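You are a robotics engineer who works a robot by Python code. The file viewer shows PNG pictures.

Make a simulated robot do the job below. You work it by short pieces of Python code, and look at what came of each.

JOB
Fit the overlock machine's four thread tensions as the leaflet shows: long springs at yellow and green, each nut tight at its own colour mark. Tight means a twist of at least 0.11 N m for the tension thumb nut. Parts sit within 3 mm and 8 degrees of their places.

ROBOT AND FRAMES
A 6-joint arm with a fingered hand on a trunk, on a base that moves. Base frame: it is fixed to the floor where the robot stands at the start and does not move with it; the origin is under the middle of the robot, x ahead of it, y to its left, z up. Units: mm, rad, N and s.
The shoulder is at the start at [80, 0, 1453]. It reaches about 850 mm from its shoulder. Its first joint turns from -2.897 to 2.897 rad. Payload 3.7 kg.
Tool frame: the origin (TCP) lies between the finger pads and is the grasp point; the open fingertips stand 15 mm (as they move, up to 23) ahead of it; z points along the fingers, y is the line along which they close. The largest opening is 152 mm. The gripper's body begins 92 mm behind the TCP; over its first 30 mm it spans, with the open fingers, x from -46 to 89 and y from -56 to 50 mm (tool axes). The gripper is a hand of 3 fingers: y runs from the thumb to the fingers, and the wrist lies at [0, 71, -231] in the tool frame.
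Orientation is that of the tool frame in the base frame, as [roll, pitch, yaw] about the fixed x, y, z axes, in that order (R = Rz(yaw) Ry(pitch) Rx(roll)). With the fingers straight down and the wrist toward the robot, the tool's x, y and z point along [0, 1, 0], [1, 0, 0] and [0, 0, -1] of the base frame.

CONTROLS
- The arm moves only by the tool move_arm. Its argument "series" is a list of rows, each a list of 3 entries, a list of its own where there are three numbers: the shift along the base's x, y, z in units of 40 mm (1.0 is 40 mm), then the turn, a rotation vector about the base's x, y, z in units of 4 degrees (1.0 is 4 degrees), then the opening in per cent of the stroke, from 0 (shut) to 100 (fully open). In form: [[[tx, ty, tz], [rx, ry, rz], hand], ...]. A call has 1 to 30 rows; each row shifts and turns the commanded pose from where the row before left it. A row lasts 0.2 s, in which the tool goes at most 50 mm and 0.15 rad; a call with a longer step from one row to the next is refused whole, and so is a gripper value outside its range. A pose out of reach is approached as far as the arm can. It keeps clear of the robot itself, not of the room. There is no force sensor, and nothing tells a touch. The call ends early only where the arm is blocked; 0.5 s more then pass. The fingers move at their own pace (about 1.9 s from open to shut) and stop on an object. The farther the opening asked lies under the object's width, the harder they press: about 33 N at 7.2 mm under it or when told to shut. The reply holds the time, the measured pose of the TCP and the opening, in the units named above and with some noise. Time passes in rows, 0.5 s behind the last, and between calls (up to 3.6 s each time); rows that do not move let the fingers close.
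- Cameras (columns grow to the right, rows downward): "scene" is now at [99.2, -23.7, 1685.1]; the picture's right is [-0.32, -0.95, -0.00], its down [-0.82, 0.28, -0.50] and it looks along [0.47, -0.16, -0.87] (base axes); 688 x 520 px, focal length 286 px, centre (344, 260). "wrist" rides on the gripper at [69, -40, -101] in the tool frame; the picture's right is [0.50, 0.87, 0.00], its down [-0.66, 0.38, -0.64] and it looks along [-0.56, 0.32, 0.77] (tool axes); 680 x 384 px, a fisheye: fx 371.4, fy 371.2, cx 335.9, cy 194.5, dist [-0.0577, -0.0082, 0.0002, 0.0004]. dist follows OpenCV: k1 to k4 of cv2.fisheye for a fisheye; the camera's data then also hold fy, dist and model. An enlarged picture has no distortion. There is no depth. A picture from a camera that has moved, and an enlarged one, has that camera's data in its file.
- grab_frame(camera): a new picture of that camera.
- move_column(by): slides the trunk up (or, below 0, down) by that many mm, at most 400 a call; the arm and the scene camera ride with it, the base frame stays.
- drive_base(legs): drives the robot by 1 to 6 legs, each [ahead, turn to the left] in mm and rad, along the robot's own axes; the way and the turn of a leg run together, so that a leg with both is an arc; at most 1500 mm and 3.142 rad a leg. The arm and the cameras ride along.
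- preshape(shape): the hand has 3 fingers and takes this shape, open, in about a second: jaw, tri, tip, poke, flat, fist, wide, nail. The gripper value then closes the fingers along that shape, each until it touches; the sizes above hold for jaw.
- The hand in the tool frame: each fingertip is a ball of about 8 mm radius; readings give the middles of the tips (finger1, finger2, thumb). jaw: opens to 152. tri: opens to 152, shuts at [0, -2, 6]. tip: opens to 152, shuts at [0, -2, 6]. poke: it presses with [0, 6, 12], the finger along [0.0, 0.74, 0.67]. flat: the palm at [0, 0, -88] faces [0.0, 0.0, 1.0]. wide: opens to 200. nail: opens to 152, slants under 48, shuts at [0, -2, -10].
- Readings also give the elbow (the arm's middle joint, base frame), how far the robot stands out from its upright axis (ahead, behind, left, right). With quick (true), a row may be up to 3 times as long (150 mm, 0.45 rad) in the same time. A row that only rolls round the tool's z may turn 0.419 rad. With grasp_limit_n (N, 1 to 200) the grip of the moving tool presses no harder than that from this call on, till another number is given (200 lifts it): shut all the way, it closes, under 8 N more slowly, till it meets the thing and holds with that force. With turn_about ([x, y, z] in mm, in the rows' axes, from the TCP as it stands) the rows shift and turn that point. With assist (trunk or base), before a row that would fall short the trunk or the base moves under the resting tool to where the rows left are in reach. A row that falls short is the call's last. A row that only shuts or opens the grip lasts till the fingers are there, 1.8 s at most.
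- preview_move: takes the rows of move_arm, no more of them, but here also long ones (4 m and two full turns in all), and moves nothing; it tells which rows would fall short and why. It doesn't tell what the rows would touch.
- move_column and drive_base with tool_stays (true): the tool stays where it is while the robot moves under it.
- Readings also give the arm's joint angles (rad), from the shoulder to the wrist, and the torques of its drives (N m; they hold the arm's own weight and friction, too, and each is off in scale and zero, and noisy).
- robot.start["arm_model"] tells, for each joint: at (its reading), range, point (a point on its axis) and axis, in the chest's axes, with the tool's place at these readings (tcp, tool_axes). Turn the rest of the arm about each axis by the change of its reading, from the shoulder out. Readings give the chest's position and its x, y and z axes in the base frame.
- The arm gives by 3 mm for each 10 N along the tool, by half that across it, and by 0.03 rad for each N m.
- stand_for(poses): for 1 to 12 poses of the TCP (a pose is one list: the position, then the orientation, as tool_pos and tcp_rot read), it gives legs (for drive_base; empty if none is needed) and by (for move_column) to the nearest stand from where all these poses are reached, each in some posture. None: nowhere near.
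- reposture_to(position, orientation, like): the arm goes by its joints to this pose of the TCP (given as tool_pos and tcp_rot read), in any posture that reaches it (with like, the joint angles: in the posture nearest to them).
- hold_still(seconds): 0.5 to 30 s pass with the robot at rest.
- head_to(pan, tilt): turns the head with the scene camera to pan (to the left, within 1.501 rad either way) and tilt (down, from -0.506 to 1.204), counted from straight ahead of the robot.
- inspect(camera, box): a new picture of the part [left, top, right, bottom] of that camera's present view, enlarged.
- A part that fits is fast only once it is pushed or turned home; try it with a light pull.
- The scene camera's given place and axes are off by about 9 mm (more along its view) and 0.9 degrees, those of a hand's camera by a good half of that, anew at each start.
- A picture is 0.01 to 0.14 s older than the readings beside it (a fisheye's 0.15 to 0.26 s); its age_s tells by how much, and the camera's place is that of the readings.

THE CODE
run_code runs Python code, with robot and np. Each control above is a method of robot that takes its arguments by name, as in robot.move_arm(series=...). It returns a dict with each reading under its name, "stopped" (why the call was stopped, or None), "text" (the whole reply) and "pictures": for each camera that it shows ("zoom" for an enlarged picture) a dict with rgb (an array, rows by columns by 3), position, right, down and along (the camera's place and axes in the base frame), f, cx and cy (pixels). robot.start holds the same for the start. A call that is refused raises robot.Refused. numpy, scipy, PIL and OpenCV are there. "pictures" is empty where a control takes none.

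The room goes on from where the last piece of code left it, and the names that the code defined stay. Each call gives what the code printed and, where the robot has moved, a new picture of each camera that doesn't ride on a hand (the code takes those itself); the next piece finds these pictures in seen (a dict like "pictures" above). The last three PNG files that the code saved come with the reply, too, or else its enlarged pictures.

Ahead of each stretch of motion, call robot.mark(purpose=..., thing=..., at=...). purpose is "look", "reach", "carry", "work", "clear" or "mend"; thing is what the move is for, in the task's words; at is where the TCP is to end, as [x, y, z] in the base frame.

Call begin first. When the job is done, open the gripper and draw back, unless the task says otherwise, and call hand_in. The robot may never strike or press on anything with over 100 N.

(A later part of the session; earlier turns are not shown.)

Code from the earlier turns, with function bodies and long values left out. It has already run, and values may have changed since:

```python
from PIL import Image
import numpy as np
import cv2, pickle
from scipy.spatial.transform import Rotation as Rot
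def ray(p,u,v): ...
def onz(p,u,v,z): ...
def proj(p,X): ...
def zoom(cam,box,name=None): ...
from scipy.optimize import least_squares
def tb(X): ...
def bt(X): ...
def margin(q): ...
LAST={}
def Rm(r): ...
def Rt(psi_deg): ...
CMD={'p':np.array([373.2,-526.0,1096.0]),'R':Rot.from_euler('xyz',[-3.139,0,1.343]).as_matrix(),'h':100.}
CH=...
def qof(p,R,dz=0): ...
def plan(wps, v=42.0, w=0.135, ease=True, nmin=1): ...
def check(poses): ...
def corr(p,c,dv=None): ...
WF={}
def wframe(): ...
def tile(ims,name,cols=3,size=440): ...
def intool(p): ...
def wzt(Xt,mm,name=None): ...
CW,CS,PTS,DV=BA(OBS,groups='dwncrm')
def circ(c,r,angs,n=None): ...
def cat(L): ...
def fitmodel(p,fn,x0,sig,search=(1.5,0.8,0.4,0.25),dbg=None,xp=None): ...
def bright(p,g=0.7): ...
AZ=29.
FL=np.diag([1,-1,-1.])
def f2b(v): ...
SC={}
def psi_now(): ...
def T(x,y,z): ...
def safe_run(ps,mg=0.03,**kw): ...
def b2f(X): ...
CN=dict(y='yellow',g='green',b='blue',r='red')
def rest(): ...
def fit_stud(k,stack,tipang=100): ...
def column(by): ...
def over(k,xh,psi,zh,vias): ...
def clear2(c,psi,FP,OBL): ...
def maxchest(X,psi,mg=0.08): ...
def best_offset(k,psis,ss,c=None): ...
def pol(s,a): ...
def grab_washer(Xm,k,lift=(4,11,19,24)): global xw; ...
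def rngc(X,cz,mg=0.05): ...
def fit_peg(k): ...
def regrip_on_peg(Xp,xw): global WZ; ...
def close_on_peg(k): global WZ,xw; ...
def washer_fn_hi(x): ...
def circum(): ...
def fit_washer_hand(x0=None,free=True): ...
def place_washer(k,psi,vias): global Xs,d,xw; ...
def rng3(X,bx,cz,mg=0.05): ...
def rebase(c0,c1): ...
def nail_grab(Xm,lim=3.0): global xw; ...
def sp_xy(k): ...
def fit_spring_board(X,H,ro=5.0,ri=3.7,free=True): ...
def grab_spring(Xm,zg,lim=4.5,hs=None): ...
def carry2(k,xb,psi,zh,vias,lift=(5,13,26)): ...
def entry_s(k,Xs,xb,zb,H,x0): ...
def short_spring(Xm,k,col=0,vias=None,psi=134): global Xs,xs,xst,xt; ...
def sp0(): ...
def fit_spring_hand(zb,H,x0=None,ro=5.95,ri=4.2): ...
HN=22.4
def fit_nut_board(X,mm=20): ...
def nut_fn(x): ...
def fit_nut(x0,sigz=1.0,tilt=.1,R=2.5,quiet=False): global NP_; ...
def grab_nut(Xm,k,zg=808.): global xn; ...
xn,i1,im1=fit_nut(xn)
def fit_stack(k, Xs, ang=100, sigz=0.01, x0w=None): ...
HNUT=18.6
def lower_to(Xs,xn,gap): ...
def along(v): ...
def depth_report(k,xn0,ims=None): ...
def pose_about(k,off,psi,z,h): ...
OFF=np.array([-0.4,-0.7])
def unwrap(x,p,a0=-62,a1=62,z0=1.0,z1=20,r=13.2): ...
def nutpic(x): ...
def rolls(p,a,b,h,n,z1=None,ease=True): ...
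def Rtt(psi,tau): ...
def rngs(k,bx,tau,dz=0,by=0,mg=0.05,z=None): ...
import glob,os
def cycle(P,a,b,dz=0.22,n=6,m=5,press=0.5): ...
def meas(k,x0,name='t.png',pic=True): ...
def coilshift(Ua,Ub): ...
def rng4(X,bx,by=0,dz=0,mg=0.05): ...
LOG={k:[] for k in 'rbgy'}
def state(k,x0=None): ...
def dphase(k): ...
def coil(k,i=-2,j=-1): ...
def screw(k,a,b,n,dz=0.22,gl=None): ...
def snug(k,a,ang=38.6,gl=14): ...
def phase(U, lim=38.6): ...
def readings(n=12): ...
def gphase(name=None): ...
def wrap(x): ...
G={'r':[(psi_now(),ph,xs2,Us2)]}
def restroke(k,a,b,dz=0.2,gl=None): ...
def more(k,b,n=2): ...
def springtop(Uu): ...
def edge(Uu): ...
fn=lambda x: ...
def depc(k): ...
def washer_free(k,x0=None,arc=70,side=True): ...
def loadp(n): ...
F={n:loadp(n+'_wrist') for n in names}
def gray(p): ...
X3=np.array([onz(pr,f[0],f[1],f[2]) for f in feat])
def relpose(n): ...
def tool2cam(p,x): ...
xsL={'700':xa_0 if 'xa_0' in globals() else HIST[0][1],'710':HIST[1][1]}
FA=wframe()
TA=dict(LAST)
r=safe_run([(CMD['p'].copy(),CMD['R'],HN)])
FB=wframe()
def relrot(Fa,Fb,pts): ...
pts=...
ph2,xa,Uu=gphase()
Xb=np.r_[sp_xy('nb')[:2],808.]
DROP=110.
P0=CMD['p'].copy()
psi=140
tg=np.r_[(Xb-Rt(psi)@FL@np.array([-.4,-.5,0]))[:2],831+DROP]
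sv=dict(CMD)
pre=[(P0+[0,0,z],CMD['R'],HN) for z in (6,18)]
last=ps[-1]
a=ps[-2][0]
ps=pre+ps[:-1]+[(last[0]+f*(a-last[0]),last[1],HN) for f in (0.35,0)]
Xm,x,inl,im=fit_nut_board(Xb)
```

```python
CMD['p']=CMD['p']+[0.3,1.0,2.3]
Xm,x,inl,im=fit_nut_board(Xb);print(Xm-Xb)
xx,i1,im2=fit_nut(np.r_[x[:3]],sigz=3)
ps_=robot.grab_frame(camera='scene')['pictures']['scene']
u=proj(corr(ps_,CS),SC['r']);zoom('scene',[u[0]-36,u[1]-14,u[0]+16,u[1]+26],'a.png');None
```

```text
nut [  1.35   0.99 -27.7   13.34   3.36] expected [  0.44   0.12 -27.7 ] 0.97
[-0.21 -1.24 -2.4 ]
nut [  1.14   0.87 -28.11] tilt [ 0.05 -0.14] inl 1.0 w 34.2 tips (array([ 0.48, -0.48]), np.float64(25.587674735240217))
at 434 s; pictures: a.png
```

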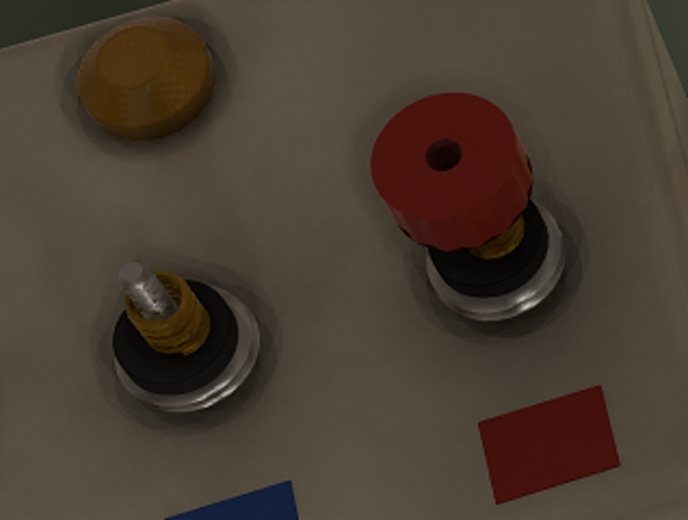

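```python
inl,im=grab_nut(Xm,'b')
Image.fromarray(im).save('t.png')
```

```text
t 436.0 tcp(table) [ 712.3  -178.19  807.4 ] err [ 0.6   1.21 -0.6 ] mrad [ 1.48  2.35 -1.82] w 21.2 chest [ 105.8  -15.5 1367.3] stopped None
t 437.4 tcp(table) [ 711.65 -178.03  833.4 ] err [-0.    1.51  0.4 ] mrad [ 1.48  2.35 -1.82] w 20.2 chest [ 105.7  -15.4 1367.4] stopped None
nut [ 0.12 -1.55 -1.95] tilt [0.16 0.74] inl 1.0 w 20.2 tips (array([-0.39, -0.42]), np.float64(18.223042498565828))
at 437 s; pictures: scene, t.png
```

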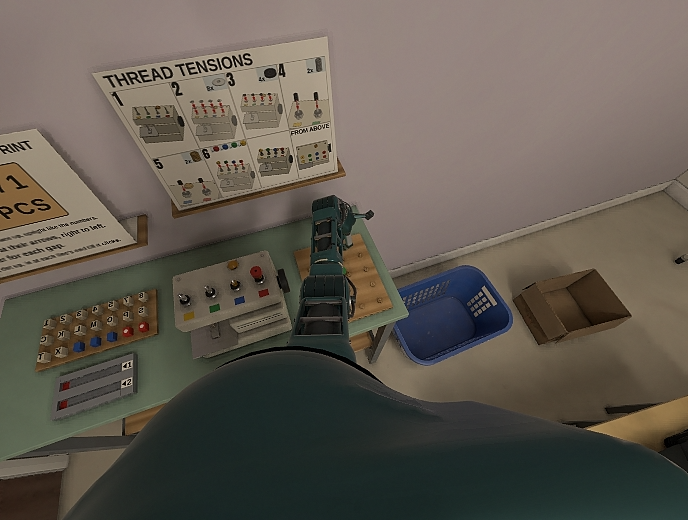

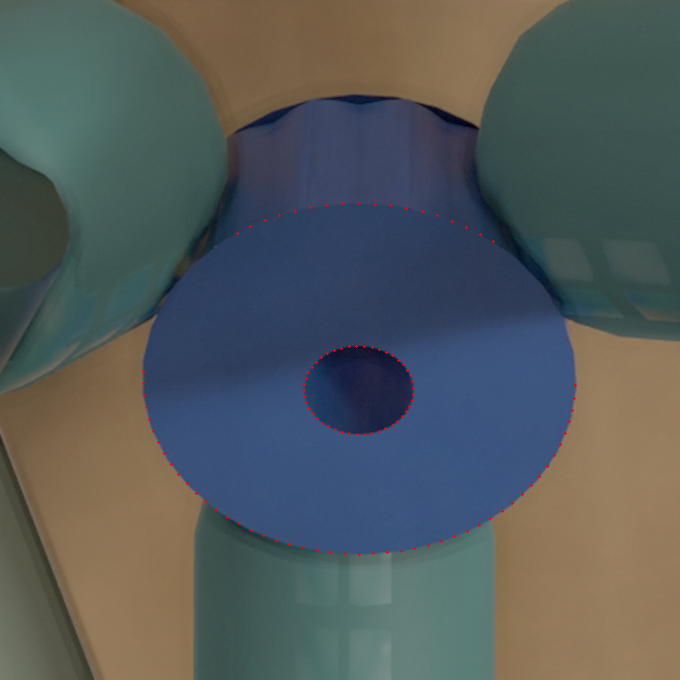

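```python
column(DROP)
vias=[(668,-70,1002,151),(622,62,1031,171)]
pz=over('b',xn,184,SC['b'][2]+41,vias);print([tb(p[0]).round() for p in pz],check(pz))
carry2('b',xn,184,SC['b'][2]+41,vias,lift=())
xn,i1,im1=fit_nut(xn)
Xs,i2,im2=fit_stud('b','spring',tipang=120)
xw0,i3,im3=fit_stack('b',Xs,130)
tile([im1,im2,im3],'t.png',3,500)
```

```text
column 110.0 travel 110.0 tool dz 110.5 err [1.3  1.41 0.9 ] chest [ 105.   -15.7 1475.3] None
[array([ 697., -143.,  963.]), array([ 682., -106.,  983.]), array([ 667.,  -68., 1002.]), array([ 653.,  -27., 1011.]), array([ 639.,   14., 1020.]), array([ 624.,   55., 1030.]), array([ 603.,   94., 1030.]), array([ 590.,  118., 1029.]), array([ 584.,  129., 1029.]), array([ 581.,  133., 1028.])] [0.32, 0.28, 0.25, 0.21, 0.17, 0.15, 0.12, 0.06, 0.09, 0.1]
[0.32, 0.28, 0.25, 0.21, 0.17, 0.15, 0.12, 0.06, 0.09, 0.1]
t 441.6 tcp(table) [ 582.07  136.23 1028.1 ] err [ 1.4   2.91 -0.3 ] mrad [-4.04  0.05  4.23] w 21.3 chest [ 105.1  -15.3 1475.3] stopped None
nut [-0.14 -1.54 -1.72] tilt [-0.93 -0.25] inl 1.0 w 21.3 tips (array([-0.39, -0.42]), np.float64(18.223042498565828))
stud b [ 1.9  -0.57  0.    0.  ] inl 1.0 vs known [ 0.68 -1.91  0.  ]
washer [  1.54  -0.59 -64.4 ] expected [  1.9   -0.57 -64.4 ] 0.97
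at 442 s; pictures: scene, t.png
```

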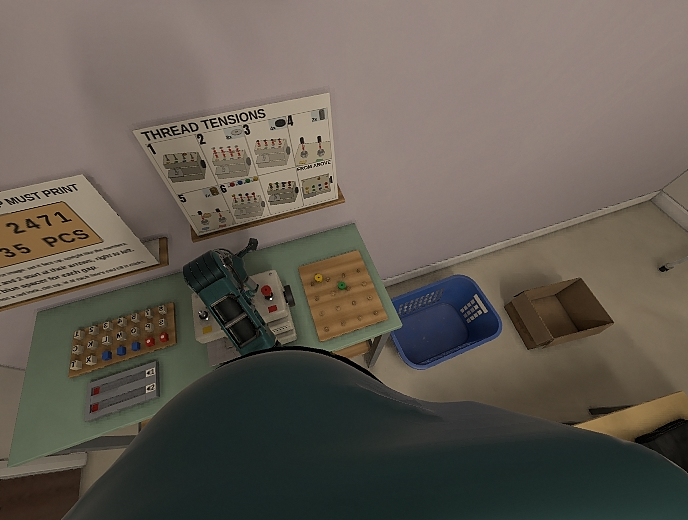

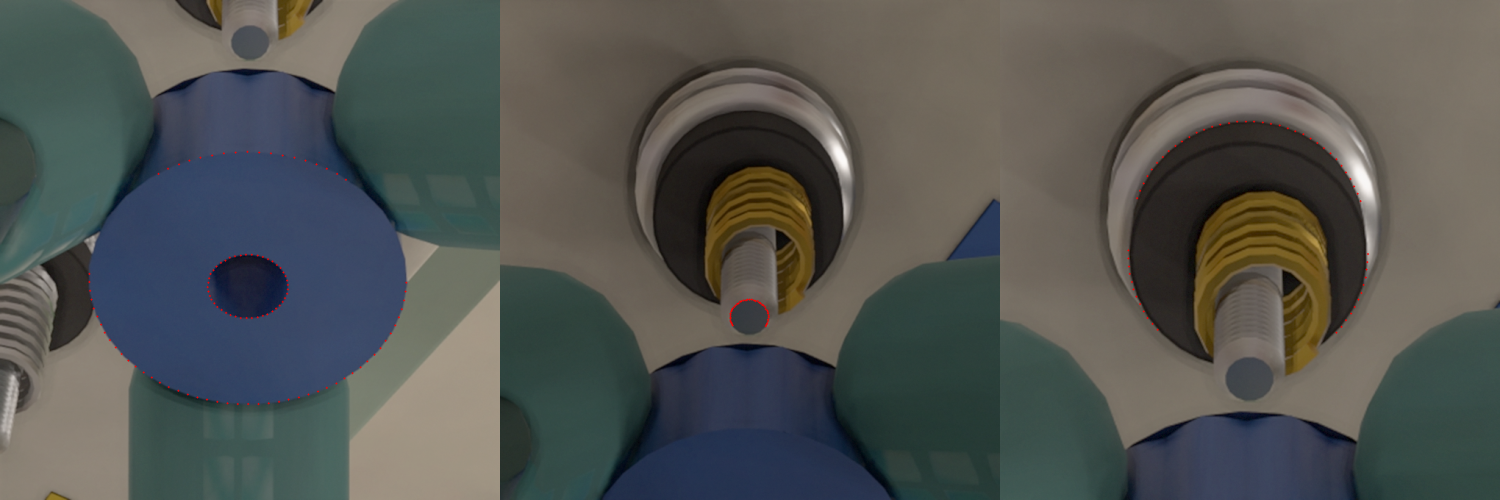

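```python
def stack_z(k,xw,ang=130):
    p=wzt(xw*[1,-1,-1],17);q=intool(p)
    fn=lambda x:cat([circ(x[:3]-[0,0,5.1],11,AZ+np.arange(-70,71,4))]+[circ(x[:3]-[0,0,.3],11,AZ+np.r_[np.arange(-ang,-84,4),np.arange(86,ang+1,4)])])
    x,inl=fitmodel(q,fn,xw,[3,3,5],search=(.5,.3,.25));return x,inl
print(stack_z('b',xw0),xw0)
print(xn)
```

```text
(array([  1.21,  -0.79, -65.42]), 1.0) [  1.54  -0.59 -64.4 ]
[-0.14 -1.54 -1.72 -0.02 -0.  ]
at 442 s; pictures: 871_zoom.png
```

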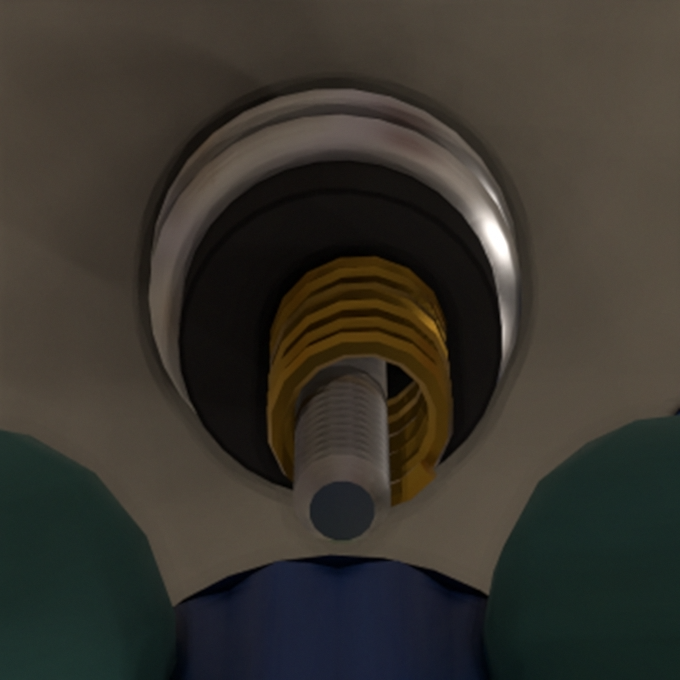

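```python
WO=xw0[:2]-b2f(Xs)[:2];WOb=f2b(np.r_[WO,0]);print(WO)
xb=lower_to(Xs,xn,1.0);rest()
xn,i1,im1=fit_nut(xn)
xb=np.array([xn[0]-xn[3]*HNUT,xn[1]-xn[4]*HNUT,xn[2]-HNUT])
xw1,i3,im3=fit_stack('b',Xs,60,x0w=WO)
err=xw1[:2]-WO-xb[:2];print('stud minus bore',err,along(err),np.array(LAST['tool_pos'])-CMD['p'])
tile([im1,im3],'t.png',2,600)
```

```text
[-0.36 -0.02]
t 443.3 tcp(table) [ 582.33  133.83 1009.2 ] err [0.5  2.36 0.48] mrad [-2.07 -0.27  2.23] w 21.3 chest [ 104.8  -15.4 1475.3] stopped None
nut [-0.01 -1.54 -1.79] tilt [-0.4 -0.2] inl 0.97 w 21.3 tips (array([-0.39, -0.42]), np.float64(18.223042498565828))
washer [ -0.74  -1.79 -44.72] expected [ -0.19  -1.48 -44.72] 1.0
stud minus bore [-0.5  -0.29] (np.float64(-0.5779083141660923), np.float64(-0.011186001196935108)) [0.5  2.36 0.58]
at 444 s; pictures: scene, t.png
```

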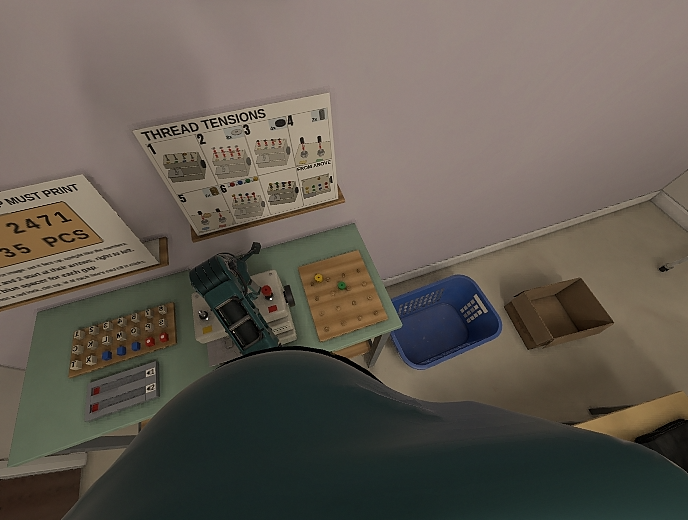

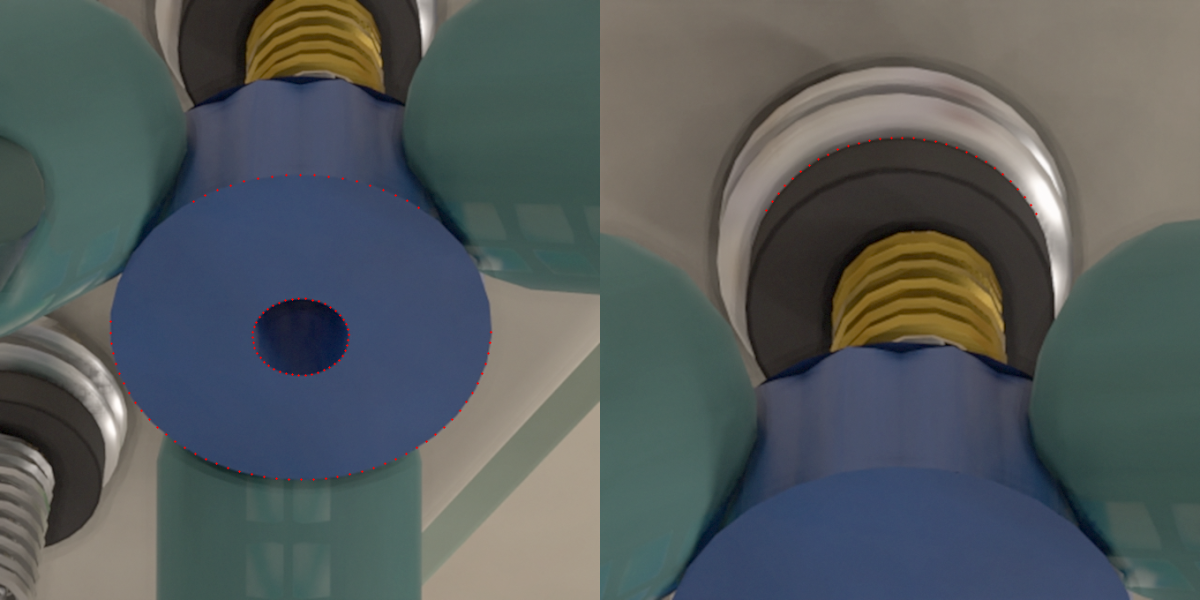

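```python
def put_on(k,err,f=0.7):
    d=f2b(np.r_[f*err,0]);SC[k]=Xs+d
    P=CMD['p']+d;R=CMD['R']
    safe_run([(P-[0,0,z],R,0) for z in (0.2,1.5,3.2,5.2,7.0,8.0,8.3)]);rest()
put_on('b',err)
ims=[];xn,dep=depth_report('b',xn,ims);print(dep)
tile(ims,'t.png',2,600)
```

```text
t 445.7 tcp(table) [ 582.98  133.26 1003.1 ] err [1.14 1.29 2.68] mrad [-2.07 -0.27  2.23] w 21.1 chest [ 104.2  -16.9 1475. ] stopped None
washer [  0.18  -1.43 -36.42] expected [ -0.19  -1.48 -36.42] 1.0
nut in hand [ 0.11 -1.64 -1.51] [0.44 0.01] | commanded depth 7.1, arm held back 0.9, across -0.0 torq [1.29, 8.34, 1.95, 5.72, -0.15, 0.66, 0.32] w 21.3
6.228189937382201
at 446 s; pictures: scene, t.png
```

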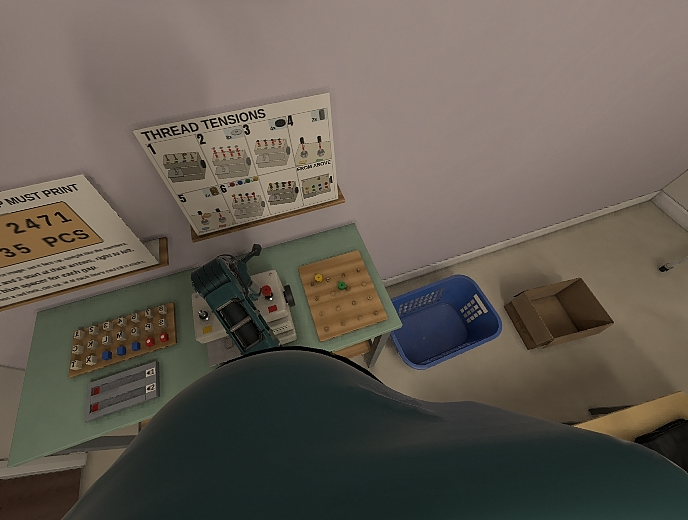

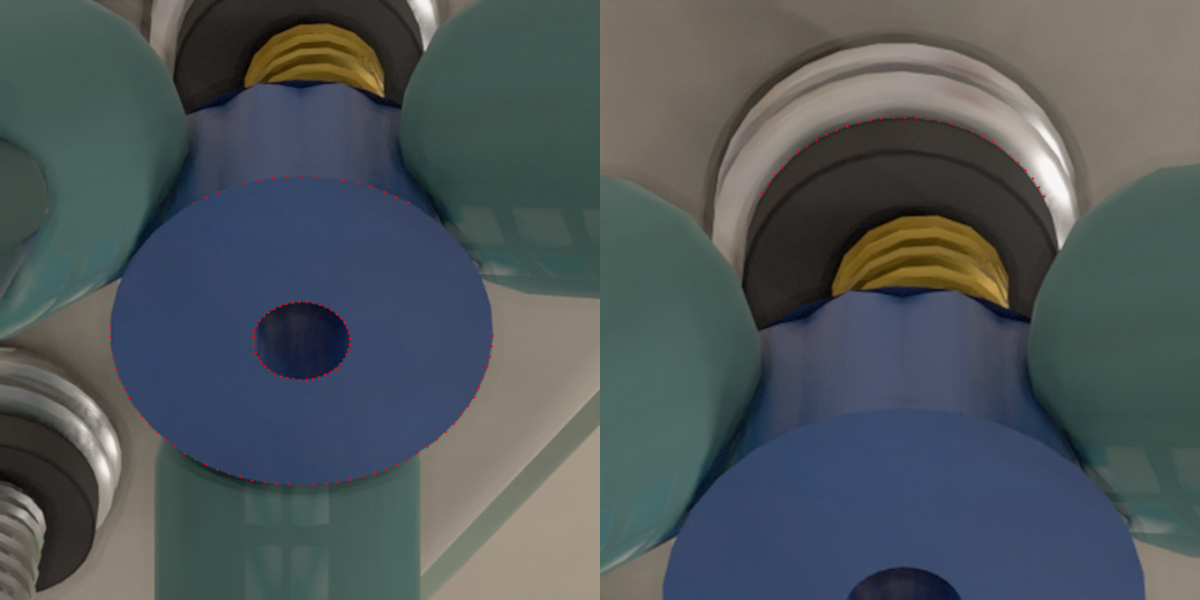

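```python
TURN={}
def start_thread(k,a,b):
    robot.mark(purpose='work',thing='screw the %s nut down'%CN[k],at=[float(v) for v in SC[k][:2]]+[float(SC[k][2]+9)])
    z=CMD['p'][2];C=CMD['p']+f2b([xn[0]-OFF[0],xn[1]-OFF[1],0])
    n=int(np.ceil(np.radians(a-b)/0.148))+1;w=np.ones(n);w[0]=w[-1]=.5;f=np.cumsum(w)/w.sum()
    d=np.r_[xn[:2]-OFF,0]
    ps=[(np.r_[(C-Rt(a+(b-a)*x)@FL@d)[:2],z],Rt(a+(b-a)*x),0) for x in f]
    Pe=ps[-1][0];Pc=np.r_[C[:2],SC[k][2]-6.2+HNUT]
    ps+=[(Pe,Rt(b),HN),(Pc,Rt(b+4),HN)]+rolls(Pc,b+4,a,HN,4,ease=False)[:-1]+[(Pc,Rt(a-7),HN),(Pc,Rt(a),HN)]
    print(check(ps));safe_run(ps,grasp_limit_n=10);TURN[k]=a-b;state(k)
def screw2(k,a,b,n=2):
    xa=LOG[k][-1][3];ez=LAST['tool_pos'][2]-CMD['p'][2]-0.8
    if abs(ez)>0.8: CMD['p']=CMD['p']+[0,0,0.5*ez]
    P=CMD['p']+f2b([np.clip(0.3*(xa[0]-OFF[0]),-.8,.8),np.clip(0.3*(xa[1]-OFF[1]),-.8,.8),0])
    P[2]=SC[k][2]-(6+TURN[k]/360)+HNUT
    ps=[]
    for i in range(n):
        c,P=cycle(P,a,b,(a-b)/360,press=0.3);ps+=c
    safe_run(ps,mg=0.03,verbose=False);TURN[k]+=n*(a-b-2)
    xa,dep,w=state(k)
    print('t',LAST['time_s'],'turned',TURN[k],'count depth %.2f'%(6+TURN[k]/360),'seen %.2f'%depc(k),'err',np.array(LAST['tool_pos'])-CMD['p'],'flutes %.1f'%dphase(k))
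start_thread('b',184,106)
for i in range(2): screw2('b',184,106)
```

```text
[0.19, 0.33, 0.47, 0.5, 0.44, 0.37, 0.3, 0.23, 0.16, 0.09, 0.05, 0.05, 0.09, 0.26, 0.42, 0.45, 0.25, 0.12]
t 451.1 tcp(table) [ 581.81  133.4  1002.4 ] err [1.05 2.04 2.6 ] mrad [-5.19 -0.77  2.24] w 35.2 chest [ 104.4  -17.  1474.9] stopped None
nut [-0.09 -0.8  -0.47] tilt [0.6 0.3] inl 1.0 0.93 along -0.25 across 0.01 depth 7.01
nut [-0.15 -1.2  -0.22] tilt [0.6 0.1] inl 1.0 0.93 along -0.34 across 0.12 depth 7.32
t 460.4 turned 230 count depth 6.64 seen 7.22 err [1.5  2.53 1.25] flutes 0.1
nut [ 0.27 -0.81 -0.8 ] tilt [0.3 0. ] inl 0.97 0.86 along 0.13 across 0.09 depth 7.70
t 469.7 turned 382 count depth 7.06 seen 7.36 err [1.16 1.58 1.57] flutes -0.6
at 470 s; pictures: scene, t.png
```

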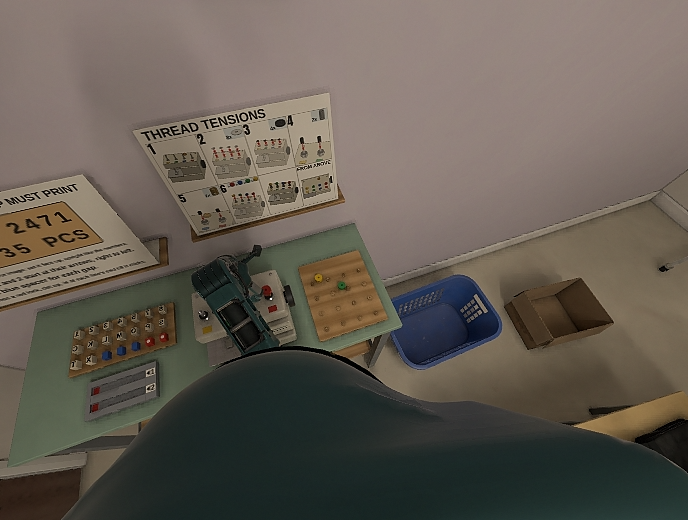

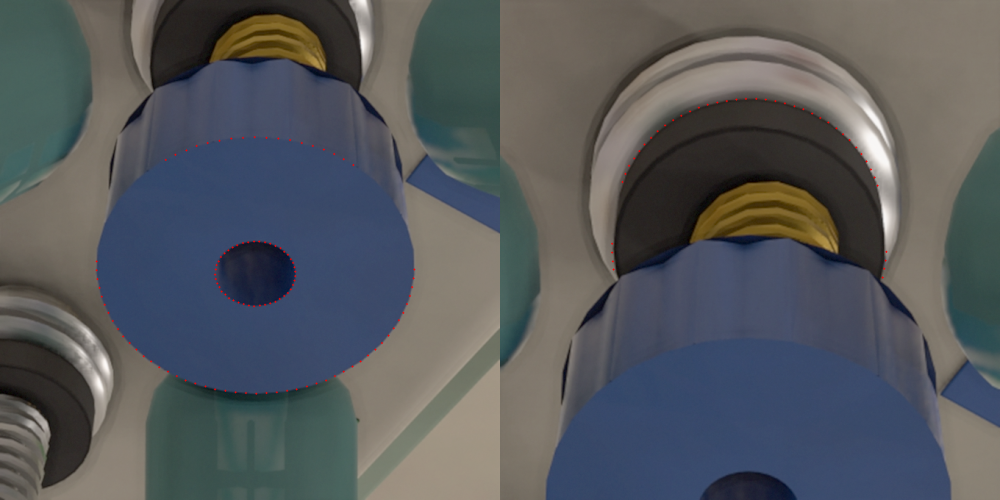

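```python
MASK=np.full((384,680),255,np.uint8)
for poly in ([(55,384),(57,290),(83,150),(100,117),(160,117),(208,95),(272,83),(303,110),(296,150),(243,196),(172,215),(178,384)],[(370,110),(386,83),(474,83),(486,100),(564,120),(584,150),(608,300),(608,384),(486,384),(492,203),(428,166),(380,160)],[(300,190),(372,190),(372,384),(300,384)]):
    cv2.fillPoly(MASK,[np.array(poly,np.int32)],0)
cv2.ellipse(MASK,(335,162),(52,56),0,0,360,0,-1);MASK=cv2.erode(MASK,np.ones((9,9),np.uint8));MASK[:6]=0;MASK[-6:]=0
yy,xx_=np.mgrid[:384,:680];MASK[np.hypot(xx_-336,yy-194)>345]=0
print(tb(X3[:12]).round() if False else [tb(v).round() for v in X3[:14]])
TRK={}
def depth_of(pr,u,v):
    for z in (960,):
        X=onz(pr,u,v,z)
        if min(np.linalg.norm(X[:2]-SC[k][:2]) for k in 'rbgy')<17: return X
    X=onz(pr,u,v,945.5);t=tb(X)
    if 520<t[0]<668 and 18<t[1]<300: return X
    X=onz(pr,u,v,780);t=tb(X)
    if 440<t[0]<830 and -330<t[1]<760: return X
    o,d=ray(pr,u,v);return o+d/np.linalg.norm(d)*1000
def track_ref(k,Fr):
    pr=corr(Fr,CW);U0=cv2.goodFeaturesToTrack(gray(Fr),70,0.02,10,mask=MASK,blockSize=7).reshape(-1,2)
    TRK[k]=dict(F=Fr,pr=pr,U0=U0,X=np.array([depth_of(pr,*u) for u in U0]),res=[])
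def track(k,Fn,x):
    t=TRK[k];U1=cv2.calcOpticalFlowPyrLK(gray(t['F']),gray(Fn),t['U0'].reshape(-1,1,2),None,winSize=(13,13),maxLevel=2,criteria=(3,60,1e-3))[0].reshape(-1,2)
    cam=lambda d:corr(t['pr'],np.zeros(6),d);f=lambda d:(proj(cam(d),t['X'])-U1).ravel()
    s=least_squares(f,np.zeros(6),loss='soft_l1',f_scale=0.3);s=least_squares(f,s.x,loss='cauchy',f_scale=0.15)
    c=cam(s.x);v=tool2cam(Fn,x);X=c['position']+v[0]*c['right']+v[1]*c['down']+v[2]*c['along'];t['res'].append((X,c['position']))
    Xm_=np.median([r[0] for r in t['res']],0);out=[]
    for X,c in t['res']:
        dv=X-c;h=dv[:2]/np.linalg.norm(dv[:2]);out.append(c[2]+((Xm_-c)[:2]@h)/(dv[:2]@h)*dv[2])
    return np.array(out)
track_ref('r',F['747'])
for n in list(xsL)[1:]: o=track('r',F[n],xsL[n])
print(o.round(2))
ws=sorted(glob.glob('pics/*_wrist.json'),key=lambda f:int(os.path.basename(f).split('_')[0]))[-3:];print(ws)
FBs=[loadp(os.path.basename(f)[:-5]) for f in ws]
track_ref('b',FBs[0])
for Fn,l in zip(FBs,LOG['b']): o=track('b',Fn,l[3])
print(o.round(2))
im=bright(FBs[0],.6)
for u in TRK['b']['U0']: cv2.circle(im,(int(u[0]),int(u[1])),2,(255,0,0),-1)
Image.fromarray(im).resize((1360,768)).save('t.png')
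```

```text
[array([659.,  59., 946.]), array([549., 203., 946.]), array([551., 186., 946.]), array([542., 253., 946.]), array([592., 125., 958.]), array([585., 121., 958.]), array([586., 183., 958.]), array([594.,  66., 957.]), array([587.,  63., 957.]), array([553.,  84., 946.]), array([540.,  83., 946.]), array([539.,  34., 940.]), array([411., 813., 777.]), array([464., -33., 787.])]
[1001.3  1000.74 1000.12  999.62  999.11  998.64  998.15  998.01  997.26  997.17]
['pics/885_wrist.json', 'pics/890_wrist.json', 'pics/895_wrist.json']
[1002.06 1001.64 1001.14]
at 470 s; pictures: t.png
```

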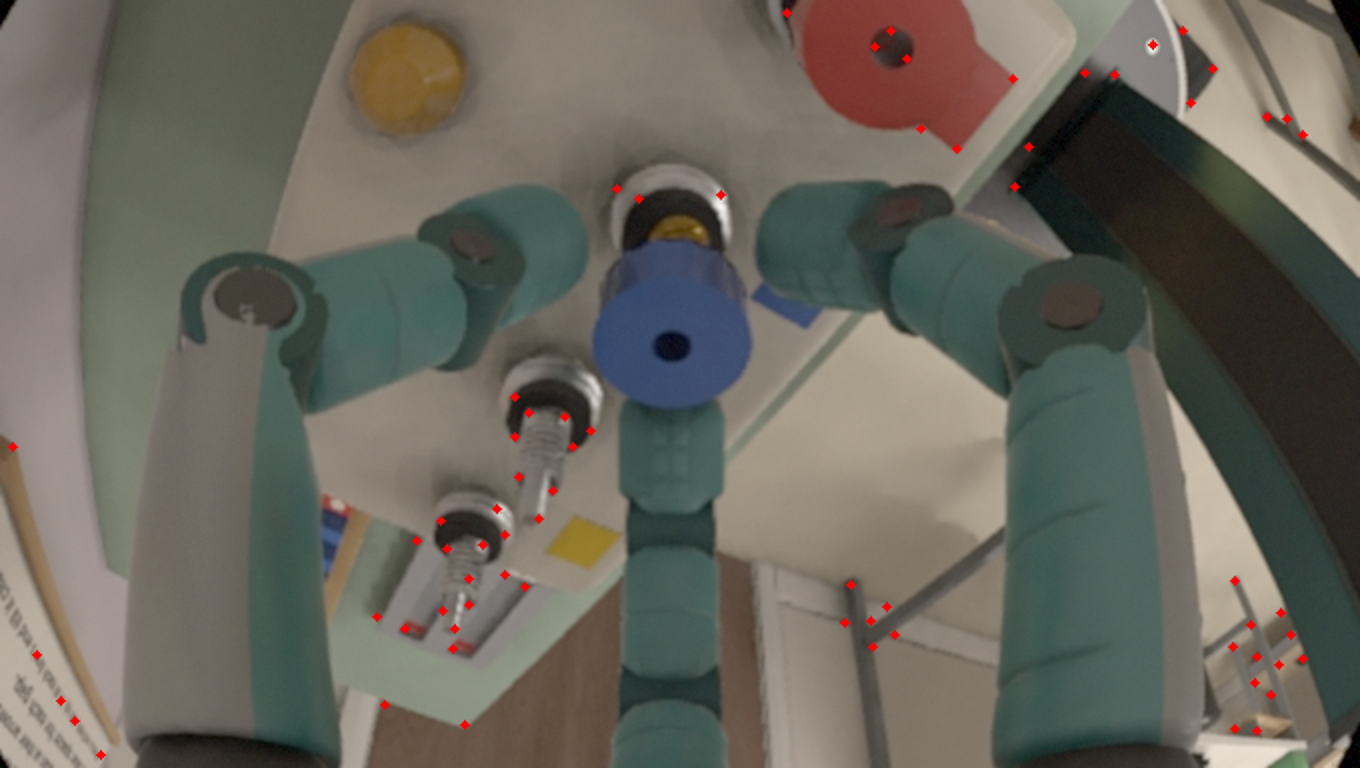

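```python
def rundown(k,a,b,upto=1320):
    while TURN[k]+2*(a-b-2)<=upto:
        screw2(k,a,b);o=track(k,WF['p'],LOG[k][-1][3]);print('   heights',(o-o[0]).round(2))
        if o[-2]-o[-1]<0.22: break
rundown('b',184,106)
```

```text
nut [-0.09 -0.88 -0.45] tilt [0.3 0.2] inl 1.0 0.93 along -0.08 across -0.01 depth 8.06
t 478.7 turned 534 count depth 7.48 seen 7.86 err [1.42 2.07 1.89] flutes -1.2
   heights [ 0.   -0.43 -0.93 -1.42]
nut [-0.64 -0.66 -0.33] tilt [0.2 0.2] inl 1.0 0.98 along -0.09 across -0.01 depth 8.36
t 487.6 turned 686 count depth 7.91 seen 8.21 err [2.39 1.45 0.52] flutes 0.3
   heights [ 0.   -0.43 -0.93 -1.42 -1.82]
nut [ 0.24 -0.85 -1.47] tilt [0.7 0.3] inl 1.0 0.73 along 0.15 across 0.02 depth 9.60
t 496.1 turned 838 count depth 8.33 seen 8.99 err [2.27 0.98 1.44] flutes -4.7
   heights [ 0.   -0.43 -0.93 -1.42 -1.82 -2.07]
nut [-0.49 -0.53 -1.01] tilt [0.4 0.4] inl 1.0 0.8 along 0.08 across -0.07 depth 9.67
t 504.6 turned 990 count depth 8.75 seen 9.24 err [1.64 2.07 1.56] flutes -1.4
   heights [ 0.   -0.43 -0.93 -1.42 -1.81 -2.07 -2.55]
nut [-0.33 -1.18 -2.22] tilt [0.5 0.2] inl 1.0 0.73 along 0.60 across 0.03 depth 10.60
t 513.1 turned 1142 count depth 9.17 seen 9.69 err [1.39 2.05 2.28] flutes -2.5
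   heights [ 0.   -0.43 -0.93 -1.42 -1.81 -2.07 -2.55 -3.01]
nut [-0.69 -0.97 -2.21] tilt [0.3 0.2] inl 1.0 0.75 along 0.69 across 0.02 depth 10.88
t 522.4 turned 1294 count depth 9.59 seen 9.98 err [1.63 2.35 2.01] flutes -1.7
   heights [ 0.   -0.43 -0.93 -1.42 -1.81 -2.07 -2.55 -3.01 -3.51]
at 522 s; pictures: scene, t.png
```

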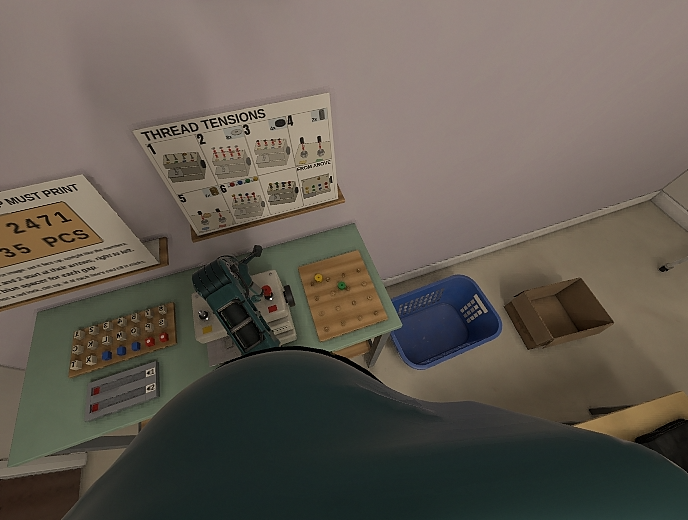

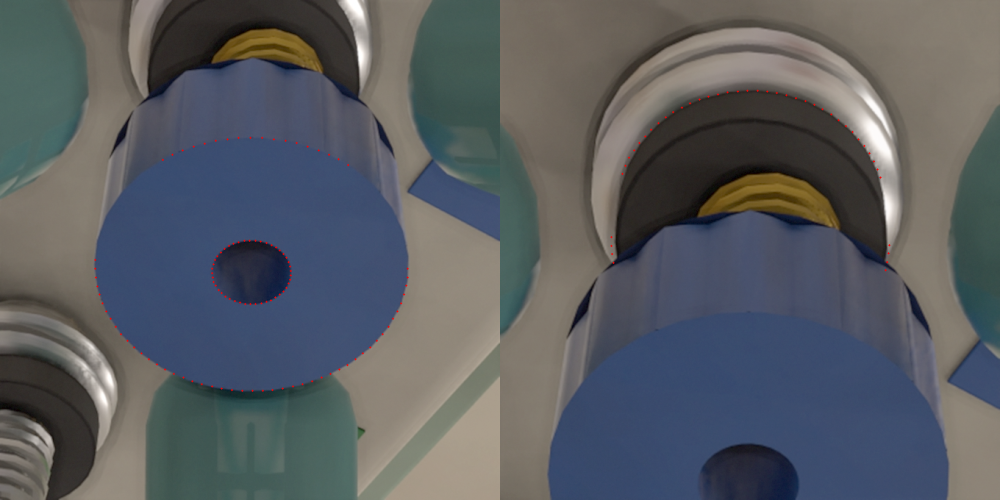

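```python
def screw2(k,a,b,n=2):
    xa=LOG[k][-1][3];ez=LAST['tool_pos'][2]-CMD['p'][2]-0.8
    if abs(ez)>0.8: CMD['p']=CMD['p']+[0,0,0.5*ez]
    P=CMD['p']+f2b([np.clip(0.3*(xa[0]-OFF[0]),-.8,.8),np.clip(0.3*(xa[1]-OFF[1]),-.8,.8),0])
    P[2]+=np.clip(0.6*(xa[2]+0.4),-1.2,1.2)
    ps=[]
    for i in range(n):
        c,P=cycle(P,a,b,(a-b)/360,press=0.3);ps+=c
    safe_run(ps,mg=0.03,verbose=False);TURN[k]+=n*(a-b-2)
    xa,dep,w=state(k)
    print('t',LAST['time_s'],'turned',TURN[k],'count depth %.2f'%(6+TURN[k]/360),'err',np.array(LAST['tool_pos'])-CMD['p'],'flutes %.1f'%dphase(k))
def yawerr(r): return Rot.from_matrix(Rm(r)@CMD['R'].T).as_rotvec()[2]*1000
def final_stroke(k,a,b,gl=10):
    robot.mark(purpose='work',thing='tighten the %s nut'%CN[k],at=[float(v) for v in CMD['p']])
    P=CMD['p'].copy();w0=LOG[k][-1][2]
    r=safe_run([(P,Rt(a),0)]+rolls(P,a,b,0,6,z1=P[2]-.3),mg=0.03,grasp_limit_n=gl,verbose=False)
    ph,xa,Uu=gphase();G.setdefault(k,[]).append((psi_now(),ph,xa,Uu))
    print('hand turned',a-b,'nut turned (mod 25.7) %.1f'%wrap(w0-ph-b),'free %.1f'%wrap(a-b),'yaw lag %.1f'%yawerr(r),r['joint torques'],r['fingertips'])
screw2('b',184,106);o=track('b',WF['p'],LOG['b'][-1][3]);print((o-o[0]).round(2))
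final_stroke('b',184,119.7)
```

```text
nut [-0.33 -0.52 -0.95] tilt [0.4 0.1] inl 1.0 0.8 along 0.39 across 0.08 depth 10.95
t 530.6 turned 1446 count depth 10.02 err [1.6  1.45 3.02] flutes -7.3
[ 0.   -0.43 -0.93 -1.42 -1.81 -2.07 -2.55 -3.01 -3.51 -3.74]
nut [-0.46 -1.53  0.05] inl 1.0 phase in hand [-10.06   0.55   0.16]
hand turned 64.3 nut turned (mod 25.7) 4.9 free -12.8 yaw lag 0.5 [0.89, 11.39, 1.96, 6.0, -0.59, 0.41, 0.48] [[15.0, 9.1, 6.2], [-15.9, 8.1, 5.8], [0.0, -18.3, 6.2]]
at 533 s; pictures: scene, t.png
```

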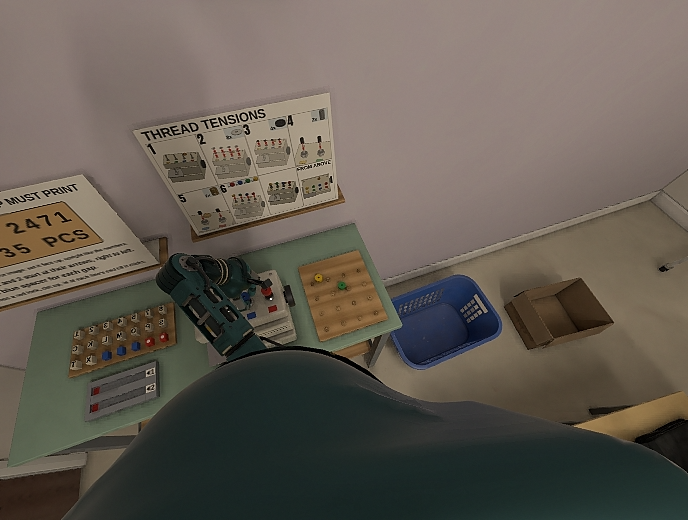

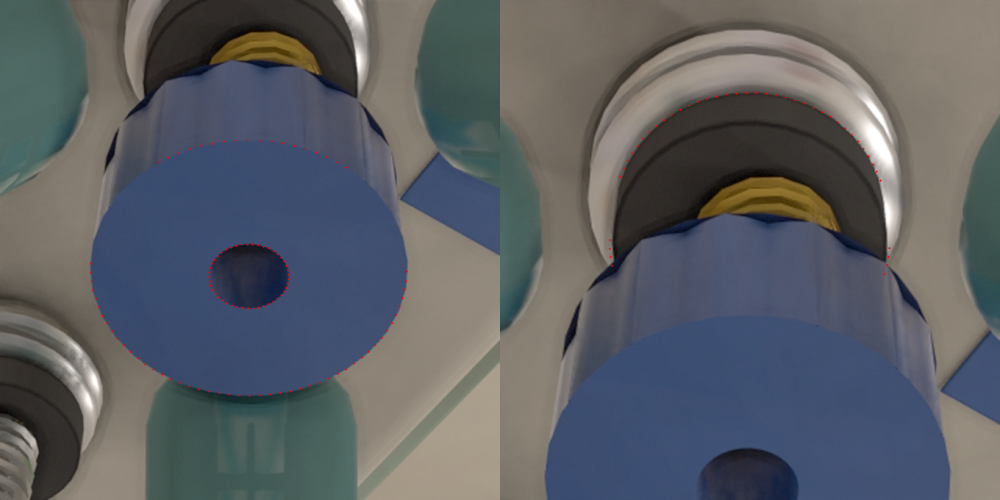

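```python
s=more('b',107);print(yawerr(LAST))
k='b';u=proj(corr(robot.grab_frame(camera='scene')['pictures']['scene'],CS),SC[k]);
```

```text
nut [-0.6  -1.45  0.05] inl 0.99 phase in hand [-7.66  0.59  0.12]
hand turned 12.7, slip in the hand 2.4 [[15.0, 9.1, 6.2], [-15.9, 8.1, 5.8], [0.0, -18.3, 6.2]] [0.35, 13.68, 1.92, 6.52, -0.57, 0.28, 0.64]
6.135878337231009
at 534 s; pictures: scene, u.png
```

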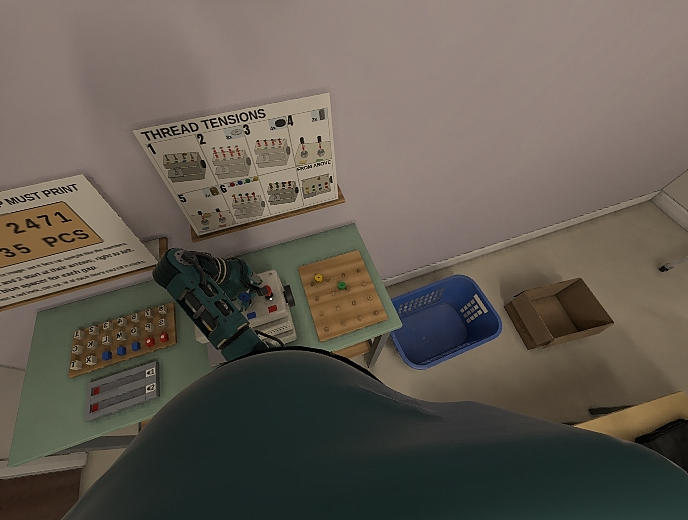

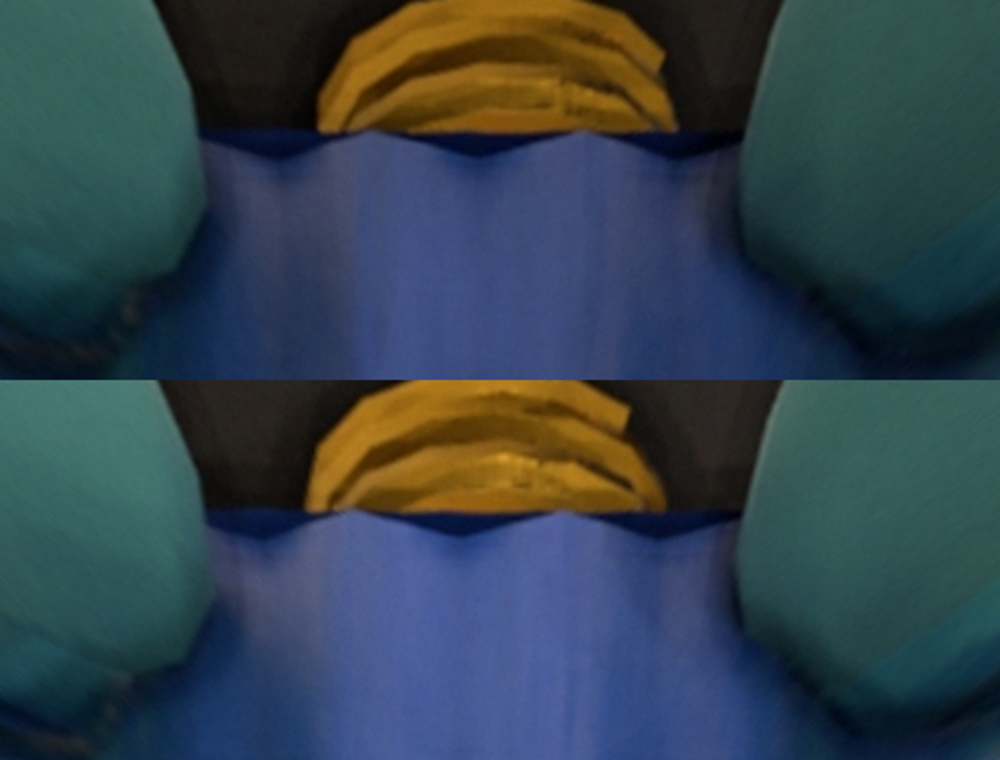

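```python
def autorel(Fa,Fb):
    pa=corr(Fa,CW);M=MASK.copy();M[80:200,240:430]=0
    U0=cv2.goodFeaturesToTrack(gray(Fa),70,0.02,10,mask=M,blockSize=7).reshape(-1,2);X=np.array([depth_of(pa,*u) for u in U0])
    U1=cv2.calcOpticalFlowPyrLK(gray(Fa),gray(Fb),U0.reshape(-1,1,2),None,winSize=(13,13),maxLevel=2,criteria=(3,60,1e-3))[0].reshape(-1,2)
    f=lambda d:(proj(corr(pa,np.zeros(6),d),X)-U1).ravel()
    s=least_squares(f,np.zeros(6),loss='soft_l1',f_scale=0.3);s=least_squares(f,s.x,loss='cauchy',f_scale=0.15);return s.x,np.median(np.abs(s.fun))
AM=robot.start['arm_model']
def jac(r):
    q=np.array(r['joint angles']);pts=[np.array(p,float) for p in AM['point']];ax=[np.array(a,float) for a in AM['axis']];tcp=np.array(AM['tcp'],float)
    for i in range(7):
        if i==2: continue
        Rr=Rot.from_rotvec(ax[i]/np.linalg.norm(ax[i])*(q[i]-AM['at'][i])).as_matrix()
        for j in range(i+1,7): pts[j]=pts[i]+Rr@(pts[j]-pts[i]);ax[j]=Rr@ax[j]
        tcp=pts[i]+Rr@(tcp-pts[i])
    return np.array([np.r_[np.cross(ax[i],tcp-pts[i])/1000,ax[i]] for i in (0,1,3,4,5,6)])
def wrench(ra,rb):
    d=(np.array(ra['joint torques'])-np.array(rb['joint torques']))[[0,1,3,4,5,6]];return np.linalg.solve(jac(rb),d)
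def release_test(k):
    FA=wframe();TA=dict(LAST)
    r=safe_run([(CMD['p'].copy(),CMD['R'],HN)],verbose=False);FB=wframe()
    d,e=autorel(FA,FB);print('camera moved',d.round(1),'res %.2f'%e,'yaw lag before/after %.1f %.1f'%(yawerr(TA),yawerr(r)));print('wrench',wrench(TA,r).round(2),TA['joint torques'],r['joint torques'])
    ph2,xa,Uu=gphase();print('nut sprang back %.1f'%(wrap(ph2-G[k][-1][1])+np.degrees(d[5]/1000)));return d,xa,ph2
print('red was',wrench(TA,dict(TA,**{'joint torques':[1.37, 9.69, 1.94, 6.13, -0.53, 0.43, 0.29]})).round(2),autorel(FA,FB))
d,xa,ph2=release_test('b')
```

```text
red was [ 4.36  5.07  1.84 -0.42  0.55 -0.72] (array([  0.45,   1.61,   0.78,   3.67,   5.61, -23.14]), np.float64(0.2251571818886191))
camera moved [ 0.3  1.1  0.7  0.3 -0.8 -4. ] res 0.34 yaw lag before/after 6.1 1.1
wrench [ 1.3   2.74  1.88 -0.33  0.06 -0.26] [0.35, 13.68, 1.92, 6.52, -0.57, 0.28, 0.64] [1.01, 11.96, 1.99, 5.83, -0.56, 0.12, 0.34]
nut [ 0.01 -0.64 -0.63] inl 1.0 phase in hand [-5.88  0.55  0.11]
nut sprang back 1.6
at 536 s; pictures: scene, 951_zoom.png, 952_zoom.png
```

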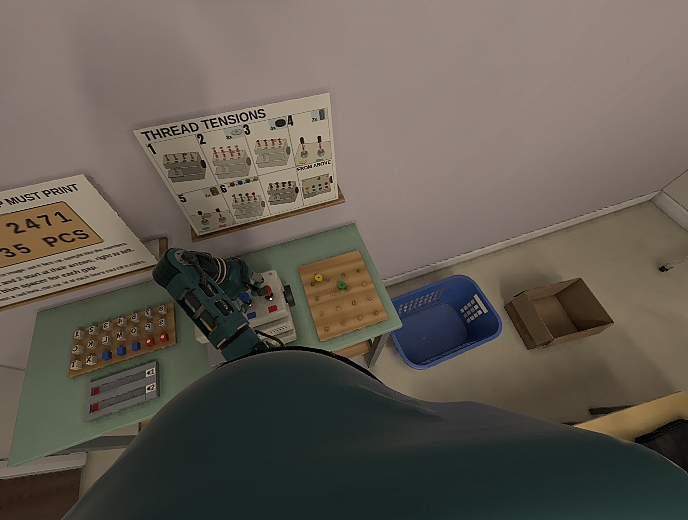

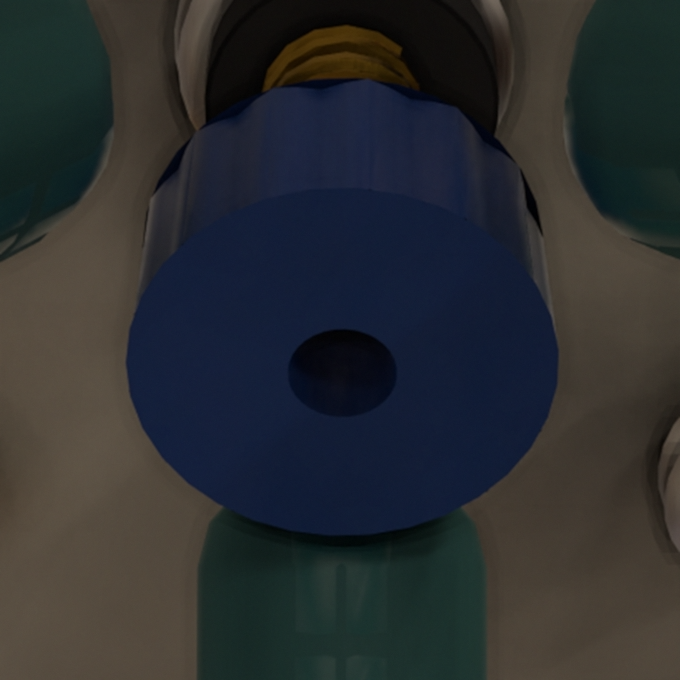

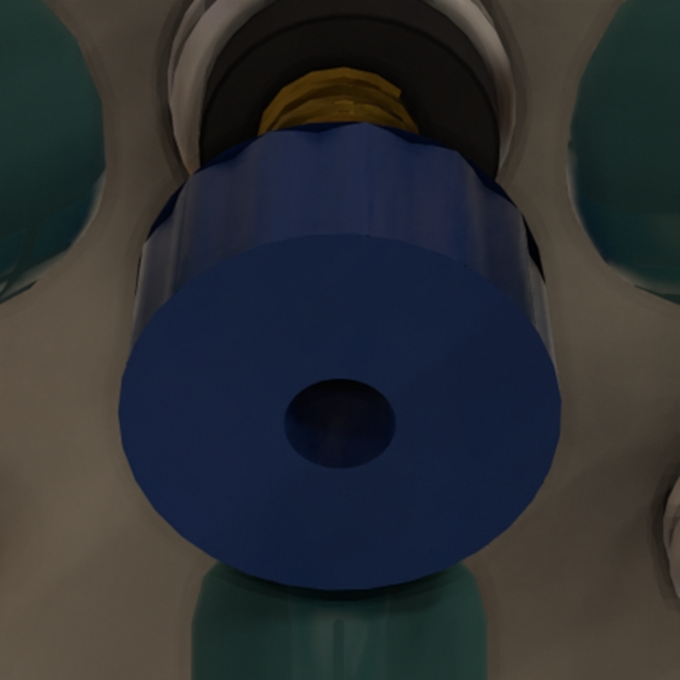

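```python
def extra(k,ang,b,gl=11):
    P=CMD['p'].copy();b0=psi_now();a=b+ang;w0=(gphase()[0]+b0)
    r=safe_run(rolls(P,b0,a,HN,4)+[(P,Rt(a),0)]+rolls(P,a,b,0,6),mg=0.03,grasp_limit_n=gl,verbose=False)
    ph,xa,Uu=gphase();G[k].append((psi_now(),ph,xa,Uu))
    print('hand turned',ang,'nut turned (mod 25.7) %.1f'%wrap(w0-ph-b),'free %.1f'%wrap(ang),'yaw lag %.1f'%yawerr(r),r['joint torques'])
extra('b',60,107)
d,xa,ph2=release_test('b')
```

```text
nut [-0.   -0.65 -0.65] inl 1.0 phase in hand [-5.89  0.55  0.11]
nut [-2.18 -1.37  0.02] inl 1.0 phase in hand [8.36 0.58 0.19]
hand turned 60 nut turned (mod 25.7) 11.5 free 8.6 yaw lag 4.1 [1.67, 13.21, 1.94, 6.3, -0.85, 0.6, 0.89]
camera moved [ -0.3   4.2  -0.7   0.3  -2.5 -57.1] res 0.89 yaw lag before/after 4.1 -0.9
wrench [ 4.51  1.78 -0.49 -0.35  0.31 -0.53] [1.67, 13.21, 1.94, 6.3, -0.85, 0.6, 0.89] [1.29, 11.53, 1.97, 6.0, -0.56, 0.16, 0.28]
nut [-0.27 -1.3   0.16] inl 1.0 phase in hand [11.2   0.61  0.11]
nut sprang back -0.4
at 541 s; pictures: scene, 960_zoom.png, 965_zoom.png, 966_zoom.png
```

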